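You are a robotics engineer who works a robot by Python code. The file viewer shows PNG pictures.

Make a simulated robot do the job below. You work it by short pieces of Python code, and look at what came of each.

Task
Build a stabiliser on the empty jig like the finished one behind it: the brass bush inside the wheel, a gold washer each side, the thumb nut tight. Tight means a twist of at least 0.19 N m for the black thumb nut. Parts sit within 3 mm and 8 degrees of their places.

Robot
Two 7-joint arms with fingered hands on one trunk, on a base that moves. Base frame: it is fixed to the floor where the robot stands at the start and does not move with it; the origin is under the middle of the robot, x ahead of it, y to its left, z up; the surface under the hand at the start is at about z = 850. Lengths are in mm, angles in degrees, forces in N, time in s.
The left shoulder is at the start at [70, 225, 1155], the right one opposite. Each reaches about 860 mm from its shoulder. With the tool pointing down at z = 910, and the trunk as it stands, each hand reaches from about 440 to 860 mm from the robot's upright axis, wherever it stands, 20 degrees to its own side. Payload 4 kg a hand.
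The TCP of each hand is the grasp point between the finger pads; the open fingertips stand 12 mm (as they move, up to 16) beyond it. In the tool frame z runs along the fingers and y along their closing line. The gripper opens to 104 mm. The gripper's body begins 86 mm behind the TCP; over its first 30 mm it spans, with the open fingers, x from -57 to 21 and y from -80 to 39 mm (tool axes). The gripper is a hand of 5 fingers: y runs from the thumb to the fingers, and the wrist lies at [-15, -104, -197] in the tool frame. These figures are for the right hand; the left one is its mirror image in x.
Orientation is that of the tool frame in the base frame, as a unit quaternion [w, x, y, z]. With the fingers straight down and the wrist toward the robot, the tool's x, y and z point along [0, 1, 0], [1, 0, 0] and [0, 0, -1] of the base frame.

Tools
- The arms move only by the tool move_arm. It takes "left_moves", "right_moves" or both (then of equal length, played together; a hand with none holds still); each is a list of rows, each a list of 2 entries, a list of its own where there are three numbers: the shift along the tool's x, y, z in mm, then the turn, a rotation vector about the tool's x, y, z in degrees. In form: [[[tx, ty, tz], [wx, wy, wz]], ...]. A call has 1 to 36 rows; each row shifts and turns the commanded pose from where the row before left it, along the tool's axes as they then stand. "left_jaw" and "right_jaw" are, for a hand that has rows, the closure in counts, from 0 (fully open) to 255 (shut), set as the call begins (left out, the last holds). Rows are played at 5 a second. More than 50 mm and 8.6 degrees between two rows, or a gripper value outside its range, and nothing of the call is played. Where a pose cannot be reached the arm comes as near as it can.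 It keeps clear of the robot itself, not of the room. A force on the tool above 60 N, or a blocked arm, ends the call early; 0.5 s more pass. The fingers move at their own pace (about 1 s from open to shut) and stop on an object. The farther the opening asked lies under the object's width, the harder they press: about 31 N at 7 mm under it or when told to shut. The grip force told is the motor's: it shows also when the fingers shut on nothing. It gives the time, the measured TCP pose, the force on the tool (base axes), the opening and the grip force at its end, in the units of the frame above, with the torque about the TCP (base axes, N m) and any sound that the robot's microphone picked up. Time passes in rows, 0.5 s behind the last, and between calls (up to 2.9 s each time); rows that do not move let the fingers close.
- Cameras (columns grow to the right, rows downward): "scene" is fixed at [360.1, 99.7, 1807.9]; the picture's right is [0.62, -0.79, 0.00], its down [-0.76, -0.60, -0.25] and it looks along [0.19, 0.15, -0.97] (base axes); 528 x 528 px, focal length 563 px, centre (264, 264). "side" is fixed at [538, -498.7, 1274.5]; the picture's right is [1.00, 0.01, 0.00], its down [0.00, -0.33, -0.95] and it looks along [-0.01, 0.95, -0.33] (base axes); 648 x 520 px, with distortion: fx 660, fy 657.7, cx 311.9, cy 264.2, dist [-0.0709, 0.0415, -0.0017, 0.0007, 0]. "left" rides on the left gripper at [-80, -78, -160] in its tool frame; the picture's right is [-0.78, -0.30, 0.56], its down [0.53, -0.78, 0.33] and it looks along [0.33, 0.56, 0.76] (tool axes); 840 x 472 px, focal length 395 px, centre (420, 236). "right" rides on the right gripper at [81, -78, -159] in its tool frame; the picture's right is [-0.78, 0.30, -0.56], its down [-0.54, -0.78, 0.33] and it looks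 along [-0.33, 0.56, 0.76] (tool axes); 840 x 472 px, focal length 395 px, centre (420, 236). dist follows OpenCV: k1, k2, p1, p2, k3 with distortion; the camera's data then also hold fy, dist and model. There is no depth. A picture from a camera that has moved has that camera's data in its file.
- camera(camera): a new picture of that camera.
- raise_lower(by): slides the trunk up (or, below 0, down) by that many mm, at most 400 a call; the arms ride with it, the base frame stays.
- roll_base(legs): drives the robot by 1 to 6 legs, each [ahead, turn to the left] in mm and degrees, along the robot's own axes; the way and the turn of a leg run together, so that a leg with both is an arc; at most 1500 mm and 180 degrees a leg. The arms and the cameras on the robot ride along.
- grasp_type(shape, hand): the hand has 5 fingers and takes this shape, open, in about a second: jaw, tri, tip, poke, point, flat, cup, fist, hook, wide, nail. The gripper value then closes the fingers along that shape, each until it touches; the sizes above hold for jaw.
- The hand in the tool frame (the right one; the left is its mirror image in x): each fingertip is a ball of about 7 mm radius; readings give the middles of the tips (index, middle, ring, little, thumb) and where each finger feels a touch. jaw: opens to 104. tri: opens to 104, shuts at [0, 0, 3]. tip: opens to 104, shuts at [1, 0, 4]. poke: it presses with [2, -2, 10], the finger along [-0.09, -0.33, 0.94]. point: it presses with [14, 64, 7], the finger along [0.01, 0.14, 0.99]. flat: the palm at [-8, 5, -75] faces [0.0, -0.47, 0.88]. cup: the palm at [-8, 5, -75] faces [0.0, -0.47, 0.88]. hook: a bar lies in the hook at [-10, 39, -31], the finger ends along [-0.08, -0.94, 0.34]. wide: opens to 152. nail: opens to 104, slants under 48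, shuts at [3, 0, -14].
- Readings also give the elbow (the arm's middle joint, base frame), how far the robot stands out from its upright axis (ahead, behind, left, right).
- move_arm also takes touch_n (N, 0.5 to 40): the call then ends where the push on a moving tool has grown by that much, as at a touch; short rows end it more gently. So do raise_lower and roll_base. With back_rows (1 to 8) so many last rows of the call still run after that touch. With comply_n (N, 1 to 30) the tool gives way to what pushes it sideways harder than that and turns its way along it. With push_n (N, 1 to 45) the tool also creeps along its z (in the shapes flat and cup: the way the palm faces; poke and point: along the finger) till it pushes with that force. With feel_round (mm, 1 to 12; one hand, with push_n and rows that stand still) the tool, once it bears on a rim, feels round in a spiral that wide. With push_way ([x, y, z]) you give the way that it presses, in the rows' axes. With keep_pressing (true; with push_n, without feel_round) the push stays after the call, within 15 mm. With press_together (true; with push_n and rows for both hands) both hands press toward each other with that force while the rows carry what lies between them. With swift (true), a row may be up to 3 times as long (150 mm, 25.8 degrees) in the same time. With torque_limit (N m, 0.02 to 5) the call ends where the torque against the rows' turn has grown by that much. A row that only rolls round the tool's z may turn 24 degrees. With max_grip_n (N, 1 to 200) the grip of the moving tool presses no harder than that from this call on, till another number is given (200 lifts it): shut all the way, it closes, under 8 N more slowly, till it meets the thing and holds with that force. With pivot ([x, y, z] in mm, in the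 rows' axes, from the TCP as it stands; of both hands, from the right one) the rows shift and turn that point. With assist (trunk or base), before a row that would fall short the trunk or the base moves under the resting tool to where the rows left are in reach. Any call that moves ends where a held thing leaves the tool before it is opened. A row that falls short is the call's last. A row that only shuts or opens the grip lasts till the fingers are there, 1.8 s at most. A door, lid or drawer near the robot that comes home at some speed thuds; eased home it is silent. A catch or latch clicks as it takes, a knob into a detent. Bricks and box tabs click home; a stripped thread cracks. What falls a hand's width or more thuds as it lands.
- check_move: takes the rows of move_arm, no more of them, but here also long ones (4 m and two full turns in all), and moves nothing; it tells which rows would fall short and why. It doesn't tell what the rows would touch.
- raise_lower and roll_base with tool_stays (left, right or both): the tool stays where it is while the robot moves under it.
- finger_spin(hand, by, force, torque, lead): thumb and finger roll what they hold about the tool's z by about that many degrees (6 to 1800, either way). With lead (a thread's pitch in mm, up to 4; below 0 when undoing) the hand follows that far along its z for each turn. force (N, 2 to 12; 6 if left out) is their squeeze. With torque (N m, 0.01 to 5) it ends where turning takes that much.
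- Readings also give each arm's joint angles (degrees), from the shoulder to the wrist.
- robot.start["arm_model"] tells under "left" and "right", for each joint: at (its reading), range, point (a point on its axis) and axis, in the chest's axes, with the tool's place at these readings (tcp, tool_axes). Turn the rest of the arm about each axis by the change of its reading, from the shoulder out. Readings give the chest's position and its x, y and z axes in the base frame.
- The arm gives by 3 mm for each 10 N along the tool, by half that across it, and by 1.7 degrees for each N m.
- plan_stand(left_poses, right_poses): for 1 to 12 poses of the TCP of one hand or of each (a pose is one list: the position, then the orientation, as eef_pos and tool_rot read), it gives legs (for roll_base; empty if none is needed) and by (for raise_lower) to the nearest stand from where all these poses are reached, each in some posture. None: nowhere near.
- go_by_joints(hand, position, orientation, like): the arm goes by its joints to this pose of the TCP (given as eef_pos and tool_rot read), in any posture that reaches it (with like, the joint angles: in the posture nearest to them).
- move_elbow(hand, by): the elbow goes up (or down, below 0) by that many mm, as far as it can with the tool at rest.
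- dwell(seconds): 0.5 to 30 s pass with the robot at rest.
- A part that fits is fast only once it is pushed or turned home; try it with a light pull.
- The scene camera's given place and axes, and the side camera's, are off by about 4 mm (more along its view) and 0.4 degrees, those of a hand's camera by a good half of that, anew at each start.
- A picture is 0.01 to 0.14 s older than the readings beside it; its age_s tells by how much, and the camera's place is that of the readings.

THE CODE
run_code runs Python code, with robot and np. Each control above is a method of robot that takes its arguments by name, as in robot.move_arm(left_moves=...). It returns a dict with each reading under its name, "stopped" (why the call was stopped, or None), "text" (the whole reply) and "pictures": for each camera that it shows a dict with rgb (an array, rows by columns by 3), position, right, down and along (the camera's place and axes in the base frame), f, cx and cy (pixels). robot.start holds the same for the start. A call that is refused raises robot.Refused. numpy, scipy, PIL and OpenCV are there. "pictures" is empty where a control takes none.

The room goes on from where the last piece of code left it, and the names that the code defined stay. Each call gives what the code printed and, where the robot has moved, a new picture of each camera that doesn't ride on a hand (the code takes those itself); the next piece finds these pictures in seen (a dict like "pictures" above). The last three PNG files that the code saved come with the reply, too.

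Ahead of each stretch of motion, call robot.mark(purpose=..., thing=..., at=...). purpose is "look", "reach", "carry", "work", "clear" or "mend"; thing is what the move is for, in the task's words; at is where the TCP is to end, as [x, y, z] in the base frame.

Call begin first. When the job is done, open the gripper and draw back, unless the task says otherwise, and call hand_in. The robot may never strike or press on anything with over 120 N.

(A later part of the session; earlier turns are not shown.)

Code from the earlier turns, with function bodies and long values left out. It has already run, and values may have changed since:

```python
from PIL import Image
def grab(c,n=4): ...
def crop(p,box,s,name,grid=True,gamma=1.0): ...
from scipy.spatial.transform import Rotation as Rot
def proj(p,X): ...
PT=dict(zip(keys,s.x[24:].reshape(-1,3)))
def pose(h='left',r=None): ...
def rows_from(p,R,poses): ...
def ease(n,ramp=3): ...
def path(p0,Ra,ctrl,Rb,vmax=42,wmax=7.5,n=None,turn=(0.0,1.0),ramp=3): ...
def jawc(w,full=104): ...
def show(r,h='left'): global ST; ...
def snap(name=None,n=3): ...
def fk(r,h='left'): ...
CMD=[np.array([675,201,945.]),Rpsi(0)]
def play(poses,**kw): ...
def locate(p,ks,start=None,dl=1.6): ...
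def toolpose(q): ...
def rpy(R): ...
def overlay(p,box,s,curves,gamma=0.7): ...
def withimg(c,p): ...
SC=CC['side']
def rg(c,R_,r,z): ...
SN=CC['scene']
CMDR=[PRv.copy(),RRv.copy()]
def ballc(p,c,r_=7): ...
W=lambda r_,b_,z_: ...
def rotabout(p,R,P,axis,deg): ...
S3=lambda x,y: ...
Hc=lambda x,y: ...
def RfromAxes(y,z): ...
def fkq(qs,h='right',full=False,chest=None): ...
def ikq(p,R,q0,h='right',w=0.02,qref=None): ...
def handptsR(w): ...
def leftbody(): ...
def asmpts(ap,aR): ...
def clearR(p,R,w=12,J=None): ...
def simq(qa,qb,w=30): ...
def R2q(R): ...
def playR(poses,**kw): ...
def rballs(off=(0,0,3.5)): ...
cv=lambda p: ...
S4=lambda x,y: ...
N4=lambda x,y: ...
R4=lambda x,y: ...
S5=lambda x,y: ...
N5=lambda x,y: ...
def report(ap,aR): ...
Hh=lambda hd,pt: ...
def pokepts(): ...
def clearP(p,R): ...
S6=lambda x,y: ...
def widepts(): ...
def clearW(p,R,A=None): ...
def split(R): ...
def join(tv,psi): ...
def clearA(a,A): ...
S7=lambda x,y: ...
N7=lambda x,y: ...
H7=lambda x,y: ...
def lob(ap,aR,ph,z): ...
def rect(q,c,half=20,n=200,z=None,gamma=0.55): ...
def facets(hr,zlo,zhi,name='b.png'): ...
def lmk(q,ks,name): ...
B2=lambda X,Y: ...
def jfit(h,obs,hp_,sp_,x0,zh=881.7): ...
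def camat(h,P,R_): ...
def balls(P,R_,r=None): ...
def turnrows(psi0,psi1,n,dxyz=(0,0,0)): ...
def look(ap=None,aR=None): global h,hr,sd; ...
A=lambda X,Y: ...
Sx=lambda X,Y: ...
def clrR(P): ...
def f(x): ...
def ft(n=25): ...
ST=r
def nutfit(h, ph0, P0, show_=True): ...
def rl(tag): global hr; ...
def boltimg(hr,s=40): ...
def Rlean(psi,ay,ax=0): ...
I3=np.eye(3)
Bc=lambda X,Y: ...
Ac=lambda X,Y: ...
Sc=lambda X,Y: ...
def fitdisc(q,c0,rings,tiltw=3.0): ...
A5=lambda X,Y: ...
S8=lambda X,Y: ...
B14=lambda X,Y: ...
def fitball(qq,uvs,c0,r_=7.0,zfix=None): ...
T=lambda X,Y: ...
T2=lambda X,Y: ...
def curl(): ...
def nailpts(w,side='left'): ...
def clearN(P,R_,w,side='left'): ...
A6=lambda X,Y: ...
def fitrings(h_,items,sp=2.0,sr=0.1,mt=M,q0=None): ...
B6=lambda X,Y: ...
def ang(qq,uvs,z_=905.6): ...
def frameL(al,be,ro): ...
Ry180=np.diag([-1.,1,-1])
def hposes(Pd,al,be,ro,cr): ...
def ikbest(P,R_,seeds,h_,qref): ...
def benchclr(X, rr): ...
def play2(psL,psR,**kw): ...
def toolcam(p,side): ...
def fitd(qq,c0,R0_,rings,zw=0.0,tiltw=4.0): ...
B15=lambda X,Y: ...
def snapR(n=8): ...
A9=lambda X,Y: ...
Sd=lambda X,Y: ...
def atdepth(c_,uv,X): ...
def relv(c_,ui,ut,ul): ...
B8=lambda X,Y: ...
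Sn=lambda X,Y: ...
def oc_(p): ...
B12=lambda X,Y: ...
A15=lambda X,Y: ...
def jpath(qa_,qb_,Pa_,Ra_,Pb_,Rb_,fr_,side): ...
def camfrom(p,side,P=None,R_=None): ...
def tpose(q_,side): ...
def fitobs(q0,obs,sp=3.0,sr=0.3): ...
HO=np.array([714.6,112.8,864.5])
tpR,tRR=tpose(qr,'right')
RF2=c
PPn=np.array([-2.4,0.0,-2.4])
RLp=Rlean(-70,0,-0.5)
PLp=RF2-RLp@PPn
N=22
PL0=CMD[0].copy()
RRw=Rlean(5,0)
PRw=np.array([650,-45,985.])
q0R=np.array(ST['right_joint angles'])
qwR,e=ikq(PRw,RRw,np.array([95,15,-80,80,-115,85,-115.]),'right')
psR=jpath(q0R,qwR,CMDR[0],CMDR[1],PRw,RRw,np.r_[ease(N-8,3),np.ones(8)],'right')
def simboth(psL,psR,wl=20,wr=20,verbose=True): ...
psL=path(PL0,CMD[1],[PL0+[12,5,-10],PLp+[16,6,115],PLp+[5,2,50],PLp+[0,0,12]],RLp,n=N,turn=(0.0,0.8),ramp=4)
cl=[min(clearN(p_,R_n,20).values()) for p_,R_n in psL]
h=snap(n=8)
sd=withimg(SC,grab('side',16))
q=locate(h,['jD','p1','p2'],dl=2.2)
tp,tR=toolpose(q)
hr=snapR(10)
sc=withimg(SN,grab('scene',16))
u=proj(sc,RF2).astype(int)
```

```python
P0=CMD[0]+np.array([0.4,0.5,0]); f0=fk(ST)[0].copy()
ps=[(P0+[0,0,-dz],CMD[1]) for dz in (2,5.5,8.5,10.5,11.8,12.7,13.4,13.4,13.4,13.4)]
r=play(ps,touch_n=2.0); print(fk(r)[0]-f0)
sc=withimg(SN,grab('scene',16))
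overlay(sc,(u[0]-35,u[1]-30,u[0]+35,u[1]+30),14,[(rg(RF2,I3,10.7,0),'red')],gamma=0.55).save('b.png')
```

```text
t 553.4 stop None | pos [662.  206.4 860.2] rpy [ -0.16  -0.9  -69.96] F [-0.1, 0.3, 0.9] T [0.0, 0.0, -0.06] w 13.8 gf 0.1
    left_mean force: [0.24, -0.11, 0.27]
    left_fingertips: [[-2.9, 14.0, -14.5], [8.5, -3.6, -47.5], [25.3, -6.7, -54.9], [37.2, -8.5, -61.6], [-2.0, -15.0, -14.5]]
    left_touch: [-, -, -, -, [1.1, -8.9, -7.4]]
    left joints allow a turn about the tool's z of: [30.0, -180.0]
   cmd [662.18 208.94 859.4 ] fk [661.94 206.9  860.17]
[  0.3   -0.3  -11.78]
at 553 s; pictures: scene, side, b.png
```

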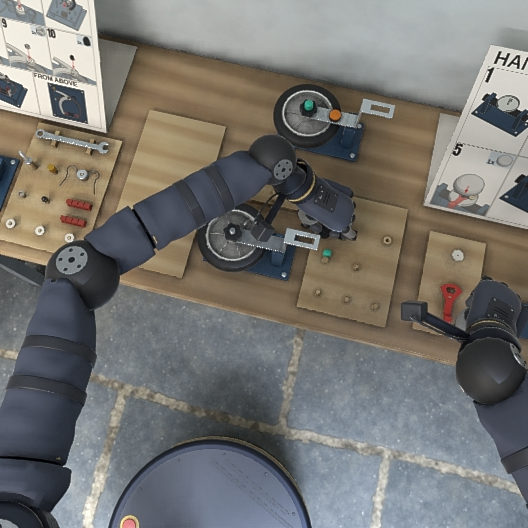

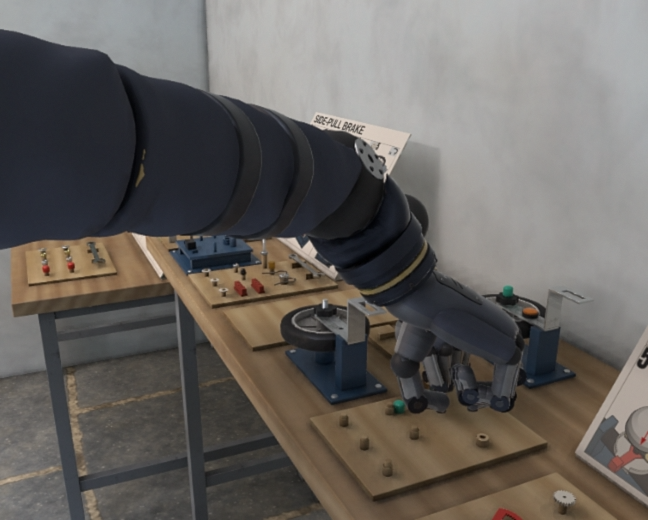

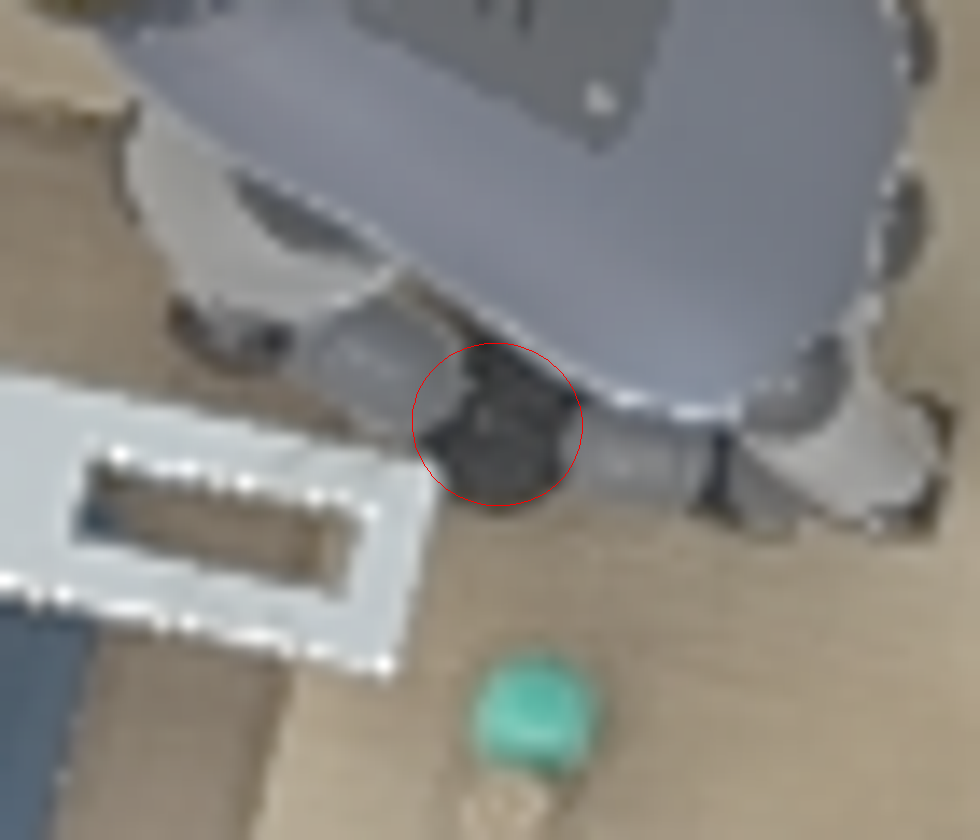

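```python
P0=CMD[0]+np.array([0,0,-0.8])
r=play([(P0,CMD[1])]*6,left_jaw=255,max_grip_n=4.5)
RLs=Rlean(-25,0,-0.5); SPOT=np.array([662,92,863.2]); DLn=np.array([-2.3,-2.4,-2.7]); PLs=SPOT-RLs@DLn
P0=CMD[0].copy()
up=[(P0+[0,0,dz],CMD[1]) for dz in (2.5,7,13)]
ps=path(up[-1][0],CMD[1],[P0+[6,-3,36],np.array([690,150,900.]),PLs+[4,4,40],PLs+[0,0,10]],RLs,n=14,turn=(0.3,0.95),ramp=2.5)
print([min(clearN(p_,R_n,0).values()) for p_,R_n in ps])
simboth(up+ps,[(CMDR[0],CMDR[1])]*(3+len(ps)),0,13)
```

```text
t 555.0 stop None | pos [662.7 207.  859.5] rpy [ -0.14  -0.79 -69.96] F [0.0, -0.1, 1.5] T [0.05, 0.01, -0.01] w 2.6 gf 3.8
    left_mean force: [0.05, -0.24, 1.76]
    left_fingertips: [[-4.7, 5.3, -14.5], [7.6, -3.7, -55.0], [24.4, -6.9, -62.0], [36.2, -6.8, -68.4], [-3.2, -10.8, -15.6]]
    left_touch: [[-4.0, -0.2, -9.9], -, -, -, [-3.0, -4.4, -11.9]]
    left joints allow a turn about the tool's z of: [30.0, -180.0]
   cmd [662.18 208.94 858.6 ] fk [661.65 207.57 859.05]
[28.7, 30.5, 31.1, 31.7, 28.6, 18.7, 8.2, 10.0, 16.2, 19.8, 18.7, 15.1, 16.6, 16.8]
[662. 209. 861.] [650. -45. 985.] jig 27.9 209.6 bench -6 118 hands 200 ik 0.0
[662. 209. 866.] [650. -45. 985.] jig 28.2 209.6 bench -1 118 hands 199 ik 0.0
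[662. 209. 872.] [650. -45. 985.] jig 28.0 209.6 bench 5 118 hands 197 ik 0.0
[663. 208. 874.] [650. -45. 985.] jig 28.7 209.6 bench 7 118 hands 196 ik 0.0
[665. 206. 881.] [650. -45. 985.] jig 30.5 209.6 bench 14 118 hands 190 ik 0.0
[670. 197. 889.] [650. -45. 985.] jig 31.1 209.6 bench 22 118 hands 179 ik 0.0
[674. 186. 894.] [650. -45. 985.] jig 31.7 209.6 bench 27 118 hands 167 ik 0.0
[677. 174. 897.] [650. -45. 985.] jig 28.6 209.6 bench 30 118 hands 152 ik 0.0
[679. 162. 898.] [650. -45. 985.] jig 18.7 209.6 bench 31 118 hands 130 ik 0.0
[679. 150. 899.] [650. -45. 985.] jig 8.2 209.6 bench 32 118 hands 108 ik 0.0
[679. 137. 899.] [650. -45. 985.] jig 10.0 209.6 bench 32 118 hands 86 ik 0.0
[677. 125. 899.] [650. -45. 985.] jig 16.2 209.6 bench 32 118 hands 67 ik 0.0
[674. 113. 896.] [650. -45. 985.] jig 19.8 209.6 bench 29 118 hands 53 ik 0.0
[670. 103. 891.] [650. -45. 985.] jig 18.7 209.6 bench 24 118 hands 46 ik 0.0
[667.  96. 881.] [650. -45. 985.] jig 15.1 209.6 bench 14 118 hands 48 ik 0.0
[666.  94. 873.] [650. -45. 985.] jig 16.6 209.6 bench 6 118 hands 54 ik 0.0
[665.  93. 871.] [650. -45. 985.] jig 16.8 209.6 bench 3 118 hands 57 ik 0.0
[ 80.  30. -91.  79.  63. -49.  33.] [ 109.   19. -114.   84. -105.   57. -112.]
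max row 12.5 5.9
every row is in reach
at 555 s; pictures: scene, side
```

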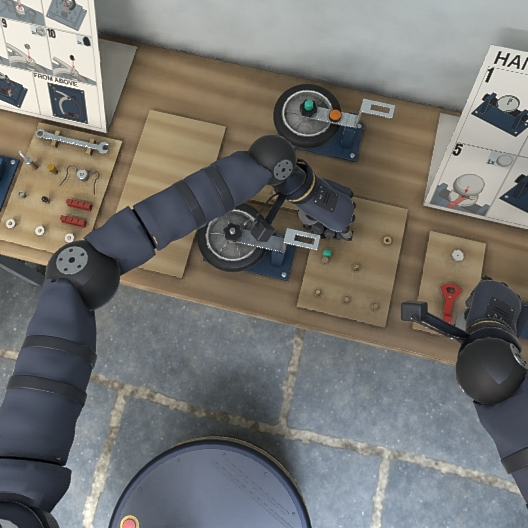

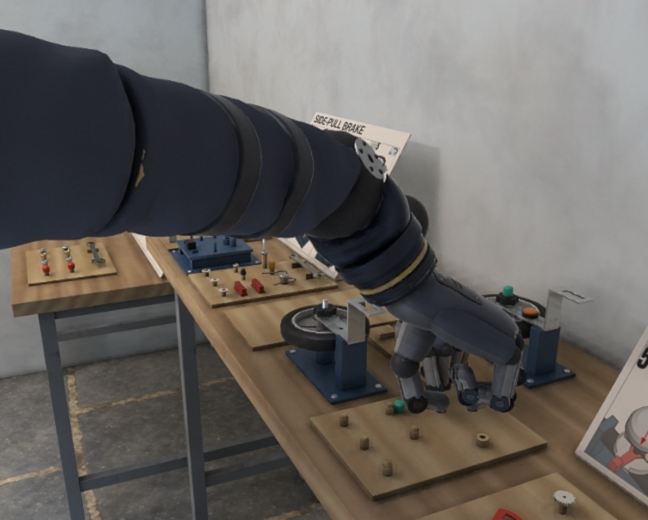

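```python
RLs=Rlean(-40,0,-0.5); SPOT=np.array([670,90,863.2]); PLs=SPOT-RLs@DLn
ps=path(up[-1][0],CMD[1],[P0+[10,-2,34],np.array([712,160,897.]),PLs+[10,6,34],PLs+[0,0,9]],RLs,n=14,turn=(0.45,0.95),ramp=2.5)
cl=[min(clearN(p_,R_n,0).values()) for p_,R_n in ps]; print(cl); assert min(cl)>15
print(robot.check_move(left_moves=rows_from(CMD[0],CMD[1],up+ps))['text'].split('\n')[0])
robot.mark(purpose='mend',thing='orange reflector',at=[float(v) for v in PLs])
r=play(up+ps)
assert r['stopped'] is None
r=play([(PLs+[0,0,dz],RLs) for dz in (6,3.5,1.8,0.5,-0.7,-1.8,-2.8)],touch_n=1.2)
h=snap(n=6); hr=snapR(8)
crop(h,(360,240,500,380),7,'a.png',gamma=0.5)
Image.fromarray((255*(hr['rgb']/255.)**0.7).astype(np.uint8)).resize((1680,944),Image.BICUBIC).save('b.png')
```

```text
[29.3, 33.1, 37.4, 41.4, 42.5, 42.3, 35.8, 23.9, 22.0, 30.7, 30.4, 27.9, 25.1, 23.7]
every row is in reach
t 558.9 stop None | pos [674.9  88.3 870.4] rpy [ -0.08  -0.72 -40.31] F [0.2, 0.2, 0.7] T [0.0, -0.02, 0.05] w 2.4 gf 4.6
    left_fingertips: [[-4.7, 5.3, -14.5], [8.2, -3.4, -56.6], [24.9, -5.3, -63.6], [36.2, -6.8, -68.4], [-3.2, -10.8, -15.6]]
    left_touch: [[-2.8, -1.0, -9.0], -, -, -, [-1.9, -5.2, -10.4]]
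    left joints allow a turn about the tool's z of: [50.0, -90.0]
   cmd [673.33  90.2  869.52] fk [673.33  86.88 870.03]
t 561.0 stop stopped in row 7 (left hand): the force on the tool changed by as much as was asked; the commanded pose now lies on the row's line, as far along as the tool got | pos [672.8  87.3 860.7] rpy [ -0.08  -0.72 -39.69] F [0.1, 0.4, 0.3] T [-0.02, 0.0, -0.01] w 1.9 gf 4.5
    left_fingertips: [[-4.7, 5.3, -14.5], [8.2, -3.4, -56.6], [24.9, -5.3, -63.6], [36.2, -6.8, -68.4], [-2.8, -11.3, -15.9]]
    left_touch: [[-1.3, -0.1, -8.8], -, -, -, [-2.0, -4.9, -8.8]]
    left joints allow a turn about the tool's z of: [50.0, -90.0]
    stopped in row 7 (left hand): the force on the tool changed by as much as was asked; the commanded pose now lies on the row's line, as far along as the tool got
   cmd [673.33  90.2  857.72] fk [673.74  87.38 861.18]
at 561 s; pictures: scene, side, a.png, b.png
```

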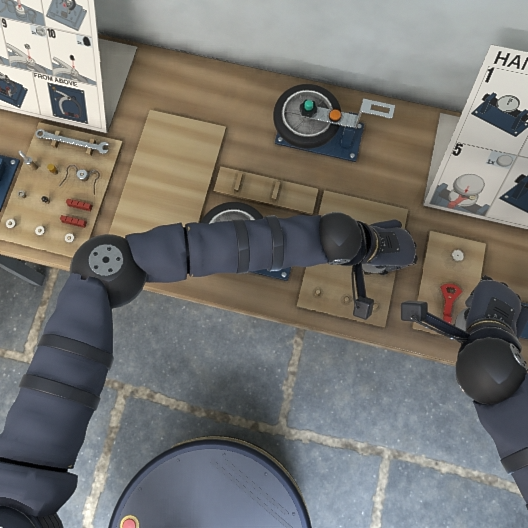

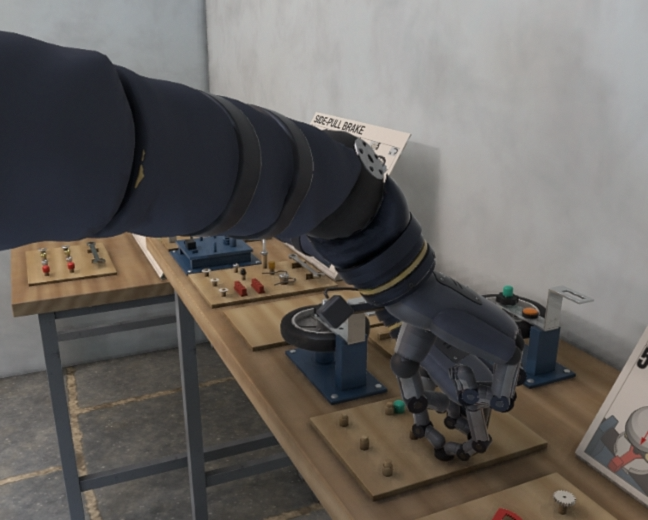

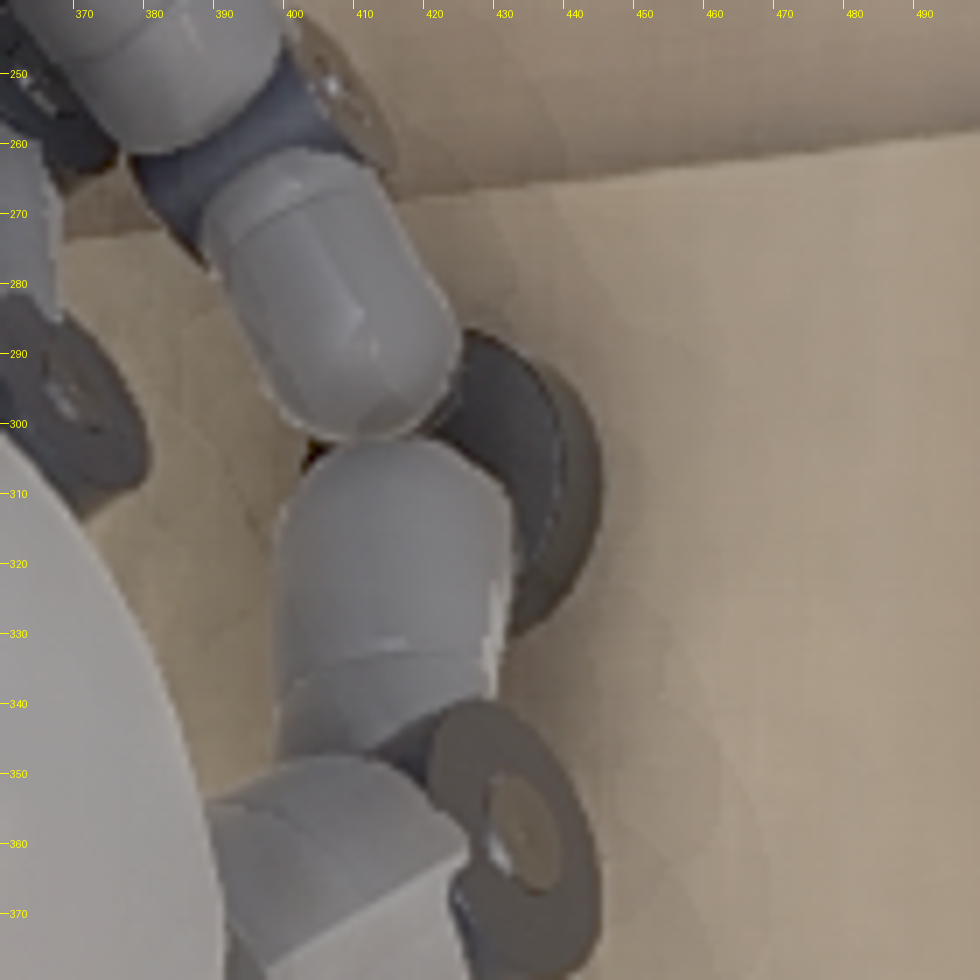

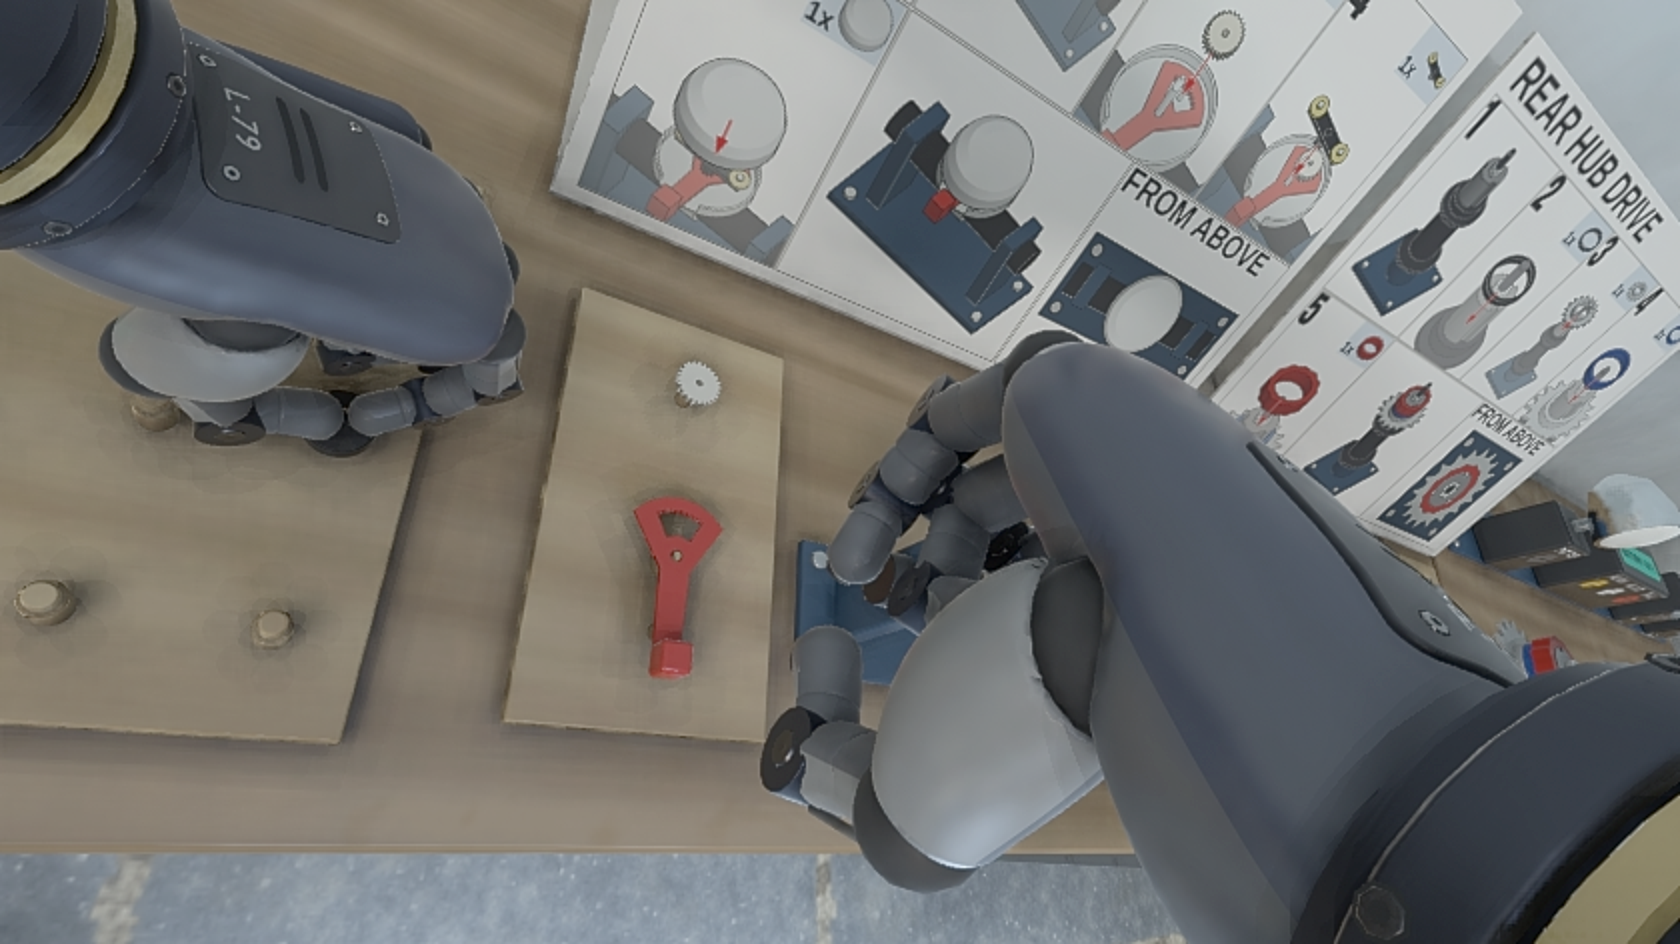

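```python
CMD[0]=np.array([673.4,88.2,860.7])
qr=fitobs(camfrom(hr,'right'),[(PT['p2'],B2(40,599)),(np.r_[PT['bush'][:2],868],B2(272,626)),(PT['FR']+[0,0,0.7],B2(337,740))],sp=2.0,sr=0.15)
tpR,tRR=tpose(qr,'right'); print(tpR,CMDR[0],fk(ST,'right')[0])
CMDR[0]=0.5*(tpR+CMDR[0])
DRn=np.array([2.3,-2.4,-2.7]); PBt=np.array([-0.3,-0.2,7.3])
def hposes2(Pd,al,be,ro,cr,hh=5.8):
    RL=frameL(al,be,ro); RR=RL@Rot.from_euler('z',cr,degrees=True).as_matrix()@Ry180
    return Pd-RL[:,2]*hh-RL@PBt,RL,Pd-RR@DRn,RR      # Pd: centre of the reflector's back
Pd=np.array([682,92,1012.])
PLg,RLg,PRg,RRg=hposes2(Pd,-90,-5,-55,68)
PLw=PLg-RLg[:,2]*55; print(PLg,PLw,clearN(PLg,RLg,30),clearN(PLw,RLg,104))
DISC=CMD[0]+CMD[1]@DLn; print(DISC)
RRp=Rlean(5,0,0); PRp=DISC-RRp@np.array([2.4,0,-2.6])
N=26
q0L=np.array(ST['left_joint angles']); q1L,e=ikq(PLw,RLg,np.array([79,41,-82,72,123,-46,83.]),'left'); print(q0L,q1L,e)
P0=CMD[0].copy()
psL=[(P0,CMD[1]),(P0+[0,0,2],CMD[1])]+path(P0+[0,0,2],CMD[1],[P0+[2,0,55],P0+[25,20,150],PLw+[8,-15,32],PLw],RLg,n=N-2,turn=(0.12,1.0),ramp=3)
psR=[(CMDR[0],CMDR[1])]*12+path(CMDR[0],CMDR[1],[CMDR[0]+[8,60,-30],PRp+[0,-10,65],PRp+[0,0,13]],RRp,n=N-12,ramp=3)
simboth(psL,psR,25,13)
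```

```text
d [ 2.89 -1.38  1.64 -0.04 -0.04 -0.07] res [ 0.1 -0.4 -0.4 -0.1  0.3  0.7]
[650.21 -44.79 990.26] [650. -45. 985.] [647.79 -45.17 988.14]
[ 681.87  105.08 1012.81] [ 681.87  159.87 1017.6 ] {'nut': 127.6, 'bolt': 125.8, 'hub': 138.2, 'tyre': 94.8, 'foot': 76.8, 'upr': 47.5, 'tab': 24.0} {'nut': 104.8, 'bolt': 108.5, 'hub': 114.9, 'tyre': 75.6, 'foot': 74.8, 'upr': 43.0, 'tab': 34.9}
[670.07  88.   863.38]
[ 82.1  28.1 -95.1  71.   82.8 -41.8   5.6] [ 78.9   44.8  -78.78  66.79 127.3  -53.52  76.36] 0.003263210030930797
[673.  88. 861.] [650. -45. 988.] jig 20.3 211.5 bench -6 121 hands 76 ik 0.0
[673.  88. 863.] [650. -45. 988.] jig 21.6 211.5 bench -4 121 hands 74 ik 0.0
[673.  88. 865.] [650. -45. 988.] jig 22.8 211.5 bench -2 121 hands 72 ik 0.0
[674.  88. 870.] [650. -45. 988.] jig 25.7 211.5 bench 3 121 hands 67 ik 0.0
[674.  89. 879.] [650. -45. 988.] jig 30.8 211.5 bench 12 121 hands 59 ik 0.0
[675.  89. 889.] [650. -45. 988.] jig 36.1 211.5 bench 22 121 hands 50 ik 0.0
[676.  90. 899.] [650. -45. 988.] jig 34.7 211.5 bench 32 121 hands 36 ik 0.0
[677.  91. 909.] [650. -45. 988.] jig 34.7 211.5 bench 42 121 hands 28 ik 0.0
[679.  92. 919.] [650. -45. 988.] jig 36.1 211.5 bench 52 121 hands 26 ik 0.0
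[680.  94. 929.] [650. -45. 988.] jig 38.8 211.5 bench 61 121 hands 32 ik 0.0
[682.  95. 939.] [650. -45. 988.] jig 41.9 211.5 bench 70 121 hands 44 ik 0.0
[683.  97. 948.] [650. -45. 988.] jig 44.9 211.5 bench 79 121 hands 58 ik 0.0
[685. 100. 958.] [650. -42. 986.] jig 48.6 208.6 bench 88 119 hands 73 ik 0.0
[686. 102. 968.] [652. -34. 982.] jig 52.8 200.7 bench 92 115 hands 86 ik 0.0
[688. 105. 977.] [653. -22. 976.] jig 57.4 188.1 bench 96 109 hands 96 ik 0.0
[689. 108. 987.] [655.  -8. 969.] jig 62.5 173.6 bench 101 102 hands 101 ik 0.0
[690. 112. 996.] [658.   6. 961.] jig 67.9 159.1 bench 105 94 hands 87 ik 0.0
[ 691.  116. 1005.] [660.  20. 952.] jig 71.8 144.7 bench 110 85 hands 73 ik 0.0
[ 692.  121. 1014.] [662.  33. 944.] jig 71.1 130.2 bench 115 77 hands 63 ik 0.0
[ 692.  127. 1023.] [664.  45. 934.] jig 68.4 115.7 bench 116 67 hands 56 ik 0.0
[ 691.  133. 1030.] [666.  57. 923.] jig 65.4 100.9 bench 117 56 hands 51 ik 0.0
[ 689.  142. 1034.] [668.  68. 911.] jig 60.5 85.7 bench 115 44 hands 51 ik 0.0
[ 686.  151. 1030.] [669.  77. 898.] jig 51.2 70.2 bench 107 31 hands 52 ik 0.0
[ 684.  156. 1024.] [670.  83. 885.] jig 42.2 56.4 bench 96 18 hands 51 ik 0.0
[ 682.  159. 1019.] [670.  85. 877.] jig 36.8 48.0 bench 90 10 hands 50 ik 0.0
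[ 682.  160. 1018.] [670.  86. 874.] jig 34.9 44.8 bench 88 7 hands 50 ik 0.0
[ 79.  45. -80.  67. 128. -53.  76.] [  94.   -5. -116.   57. -109.   52. -108.]
max row 16.1 6.4
every row is in reach
at 561 s; pictures: scene, side
```

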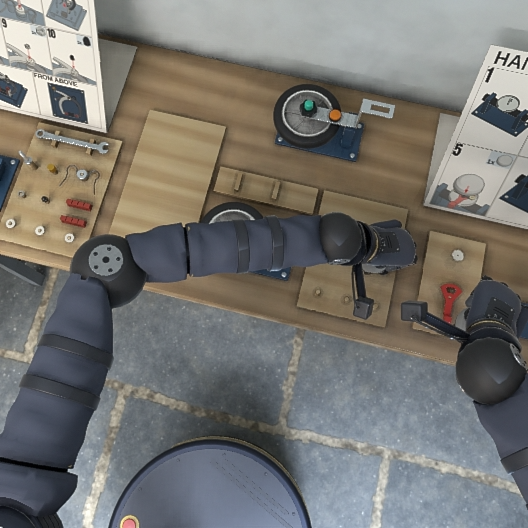

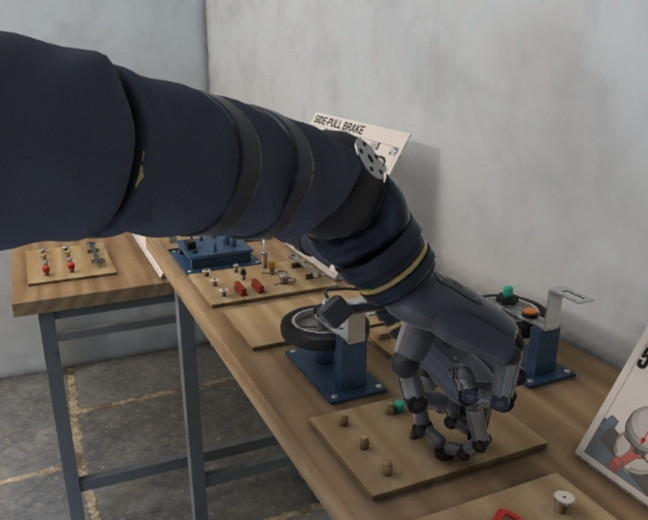

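```python
psL=[psL[0]]+psL; psR=[psR[0]]+psR
robot.mark(purpose='mend',thing='orange reflector',at=[float(v) for v in PRp])
r=play2(psL,psR,left_jaw=jawc(22))
hr=snapR(10); h=snap(n=6); sc=withimg(SN,grab('scene',12)); sd=withimg(SC,grab('side',12))
Image.fromarray((255*(hr['rgb']/255.)**0.7).astype(np.uint8)).resize((1680,944),Image.BICUBIC).save('a.png')
crop(hr,(360,250,470,370),9,'b.png',gamma=0.5)
u=proj(sd,DISC).astype(int); print(u); overlay(sd,(u[0]-45,u[1]-45,u[0]+45,u[1]+25),12,[(rg(DISC,I3,10.7,0),'red')],gamma=0.6).save('c.png')
```

```text
t 567.6 stop None | pos [ 681.1  161.8 1018.1] rpy [-81.67  54.53   6.88] F [-1.2, -0.5, -0.2] T [0.0, -0.02, -0.02] w 23.2 gf 0.1
    left_fingertips: [[-2.0, 18.5, -13.8], [9.6, -3.4, -48.0], [24.8, -7.2, -55.4], [36.7, -8.0, -62.4], [-2.3, -18.9, -15.1]]
    left joints allow a turn about the tool's z of: [120.0, -50.0]
    right joints allow a turn about the tool's z of: [40.0, -40.0]
t 567.6 stop None | pos [669.6  86.5 873.9] rpy [ 0.06 -0.41  4.94] F [-0.6, -0.3, -1.3] T [0.0, 0.0, -0.03] w 14.1 gf 0.1
    right_fingertips: [[2.6, 14.4, -14.6], [-9.0, -3.8, -47.2], [-24.6, -7.1, -56.6], [-37.0, -8.3, -61.3], [2.6, -13.9, -15.7]]
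    left joints allow a turn about the tool's z of: [120.0, -50.0]
    right joints allow a turn about the tool's z of: [40.0, -40.0]
[444 451]
at 568 s; pictures: scene, side, a.png, b.png, c.png
```

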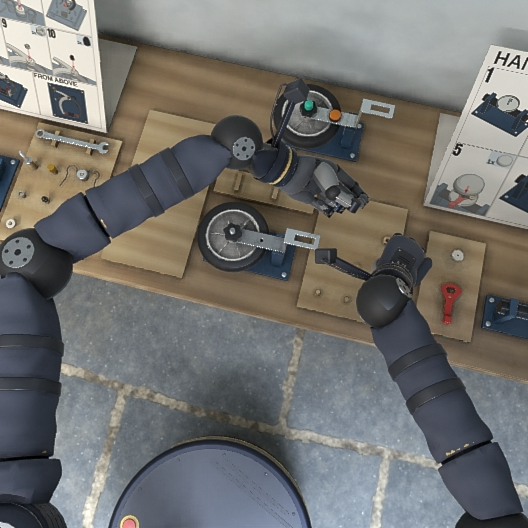

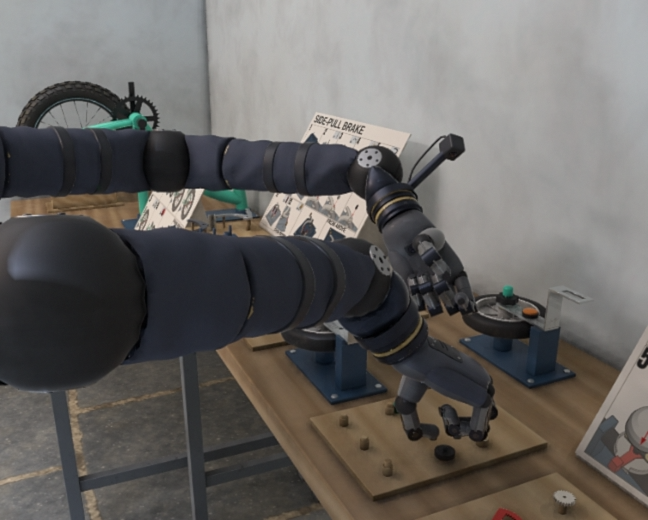

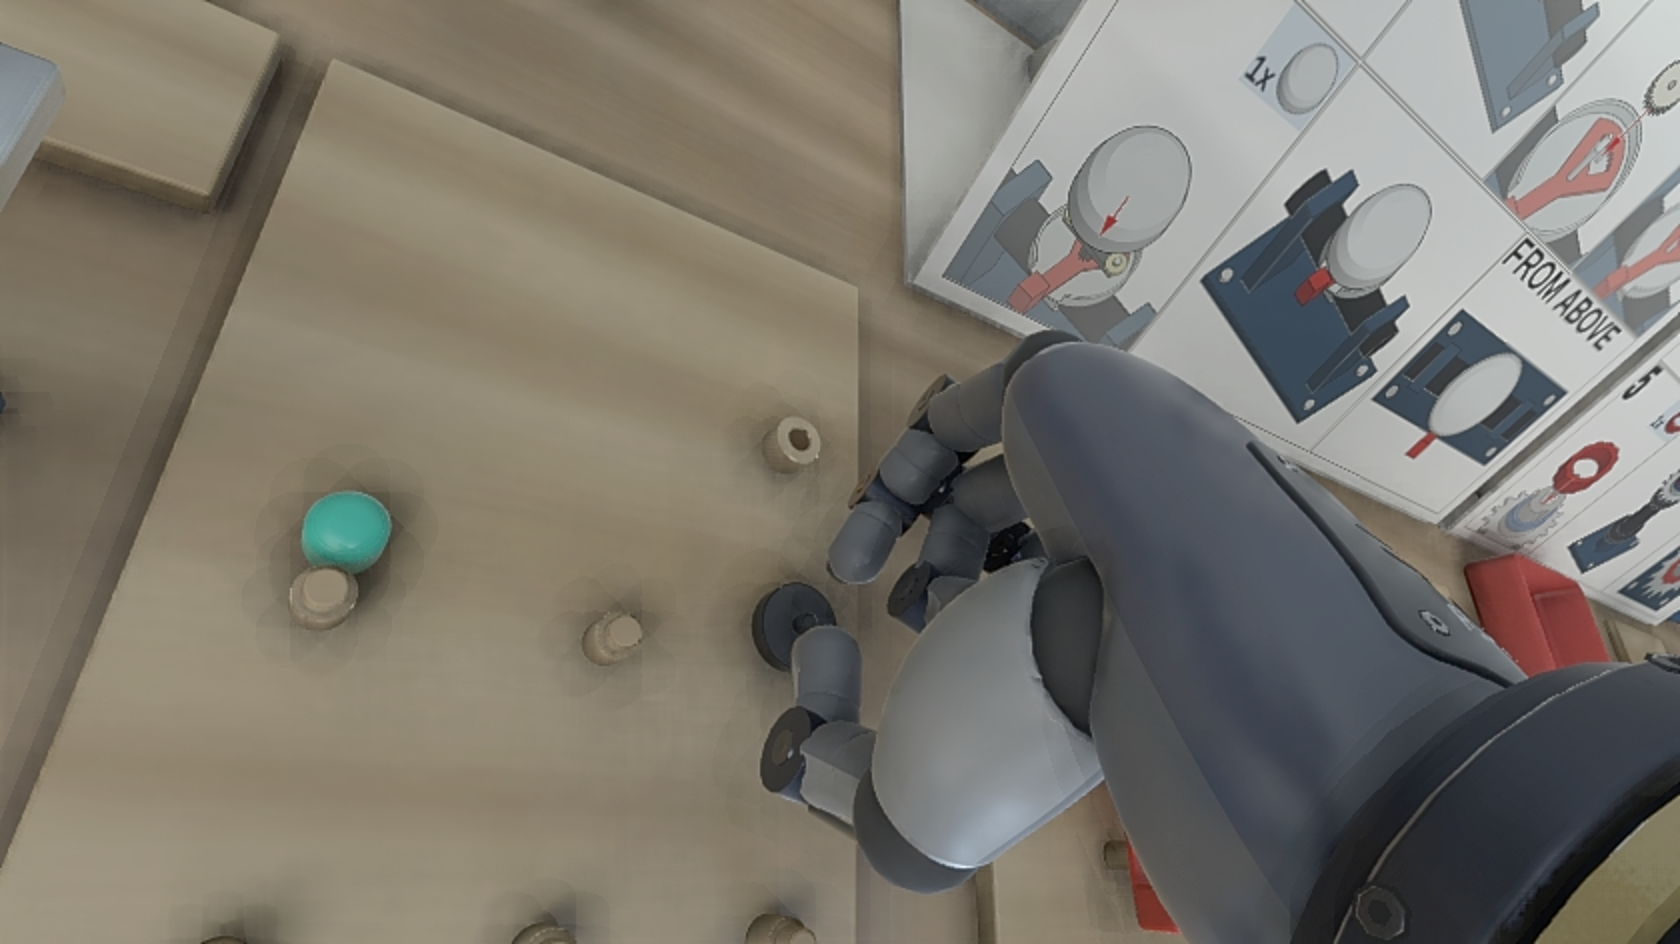

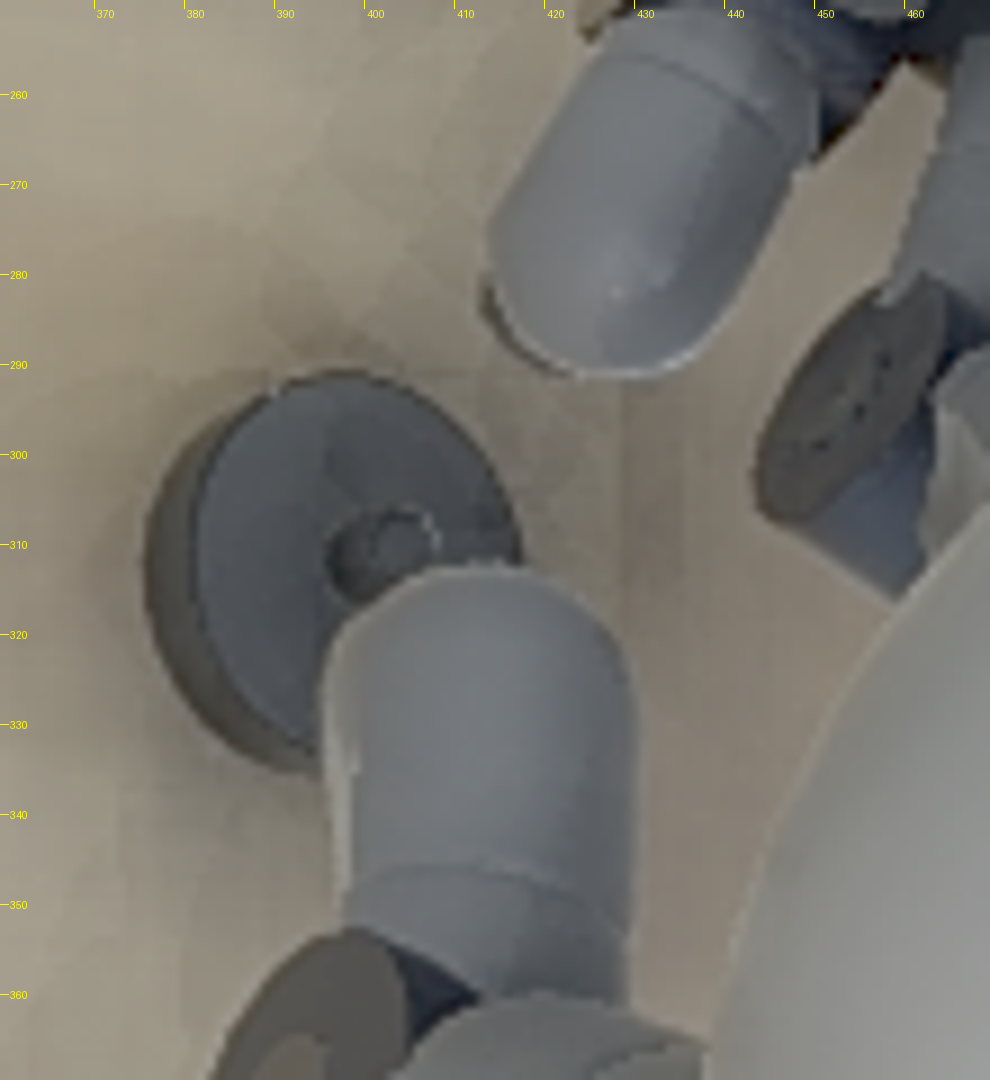

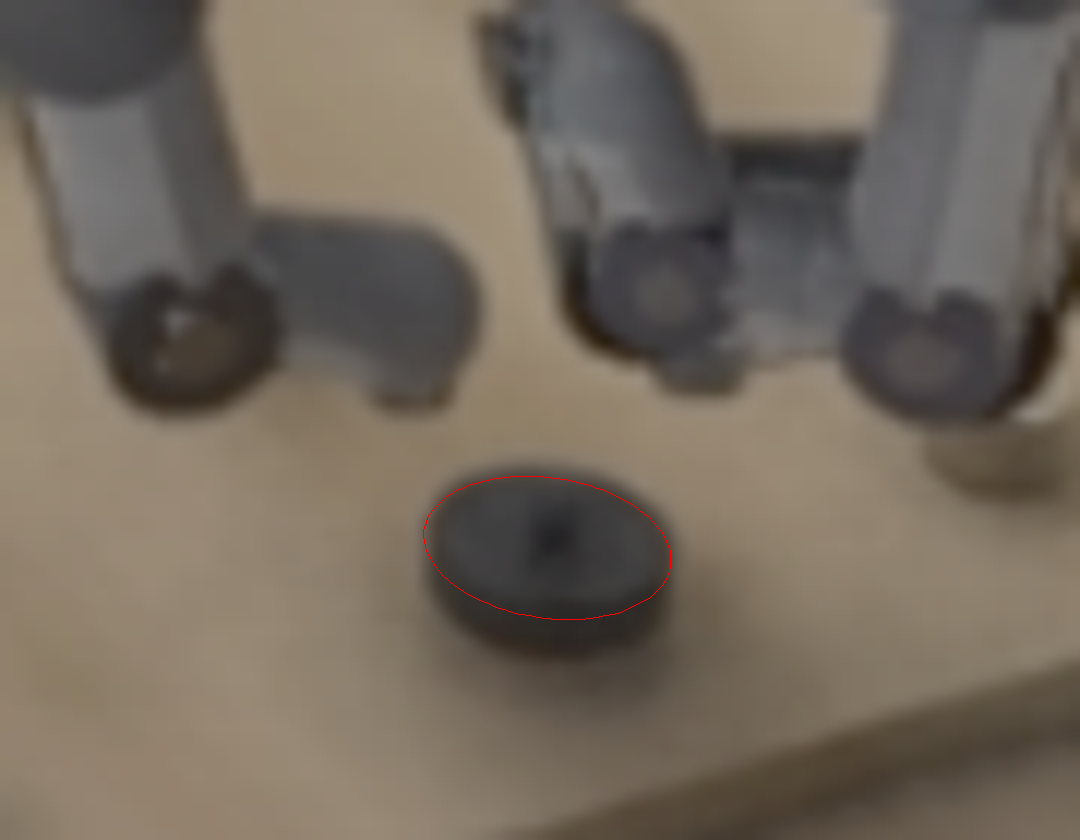

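```python
qr=fitobs(camfrom(hr,'right'),[(PT['p3'],B2(623,630)),(PT['p4'],B2(323,590)),(HO,B2(798,439)),(PT['BR']+[0,0,0.7],B2(857,288))],sp=2.5,sr=0.15)
tpR,tRR=tpose(qr,'right'); print(tpR,rpy(tRR),CMDR[0],fk(ST,'right')[0])
B9=lambda X,Y: np.array([360+X/9-.5,250+Y/9-.5])
rc,rR=fitd(qr,DISC,I3,[(10.75,0,[B9(*p_) for p_ in [(345,369),(275,392),(220,450),(196,540),(203,630),(245,705),(305,752),(420,388),(480,445),(520,530)]]),(10.75,-5.9,[B9(*p_) for p_ in [(170,460),(144,560),(158,660),(215,740),(290,773)]])],zw=3,tiltw=0.5)
qt=toolcam(hr,'right')
xi,e=fitball(qt,[B9(*p_) for p_ in [(488,250),(498,310),(545,360),(620,380),(690,360),(735,310)]],np.array([2.5,14.4,-10.9])); print('index',xi,e)
xt,e=fitball(qt,[B9(*p_) for p_ in [(323,690),(345,625),(410,580),(480,563),(555,578),(612,630),(638,700)]],np.array([2.5,-14,-11.5]),8); print('thumb',xt,e)
print('pin in tool',tRR.T@(rc-tpR))
```

```text
d [ 2.05 -0.48 -1.37  0.03 -0.02 -0.05] res [ 0.2  0.3  0.  -0.4 -1.   1.   0.2 -0.4]
[671.63  86.   872.53] [ 0.09 -0.43  4.89] [670.27  85.61 873.78] [670.23  86.41 875.58]
[670.3   88.36 863.85   0.21  -2.49] [ 1.4  0.4 -5.   2.3  0.4 -0.7 -2.1  0.4  1.   1.6  2.4  0.5  0.4  1.6 -1.2  0.6  1.3  0.1]
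index [  3.84  13.03 -10.9    7.01] 0.13249444216072348
thumb [  2.93 -14.66 -11.5    7.97] 0.24734103700590016
pin in tool [ 2.44 -1.19  8.67]
at 568 s; pictures: none, as the robot has not moved
```

```python
r=show(robot.grasp_type(shape='tip',hand='left'))
P0=CMDR[0]+CMDR[1]@np.array([-0.95,0.6,0]); f0=fk(ST,'right')[0].copy()
ps=[(P0+[0,0,-dz],CMDR[1]) for dz in (2,5,8,10,11.2,12,12.7,13.3,13.3,13.3)]
r=playR(ps,touch_n=2.0); print(fk(r,'right')[0]-f0)
hr=snapR(10); sd=withimg(SC,grab('side',12))
crop(hr,(360,250,470,370),9,'b.png',gamma=0.5)
overlay(sd,(u[0]-45,u[1]-45,u[0]+45,u[1]+25),12,[],gamma=0.6).save('c.png')
```

```text
t 568.5 stop None | pos [ 682.2  159.8 1016.4] rpy [-81.67  54.53   6.88] F [0.2, 0.6, -0.4] T [-0.05, -0.03, 0.01] w 91.7 gf 0.0
    left_fingertips: [[0.4, 57.1, 3.0], [9.6, -3.4, -48.0], [24.8, -7.2, -55.4], [36.7, -8.0, -62.4], [-0.6, -57.4, 2.3]]
t 570.8 stop None | pos [670.4  85.8 860.4] rpy [-0.09 -0.24  4.94] F [0.4, -0.4, 0.6] T [0.0, 0.02, -0.03] w 14.1 gf 0.0
    right_mean force: [0.28, -0.02, 0.1]
    right_fingertips: [[2.6, 14.4, -14.6], [-9.0, -3.8, -47.2], [-24.6, -7.1, -56.6], [-37.0, -8.3, -61.3], [2.6, -13.9, -15.7]]
    right joints allow a turn about the tool's z of: [40.0, -40.0]
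   cmdR [670.95  84.71 860.48] left F [0.1, 0.6, 0.5] [0.13, -0.18, -0.21]
[  0.87  -1.77 -12.3 ]
at 571 s; pictures: scene, side, b.png, c.png
```

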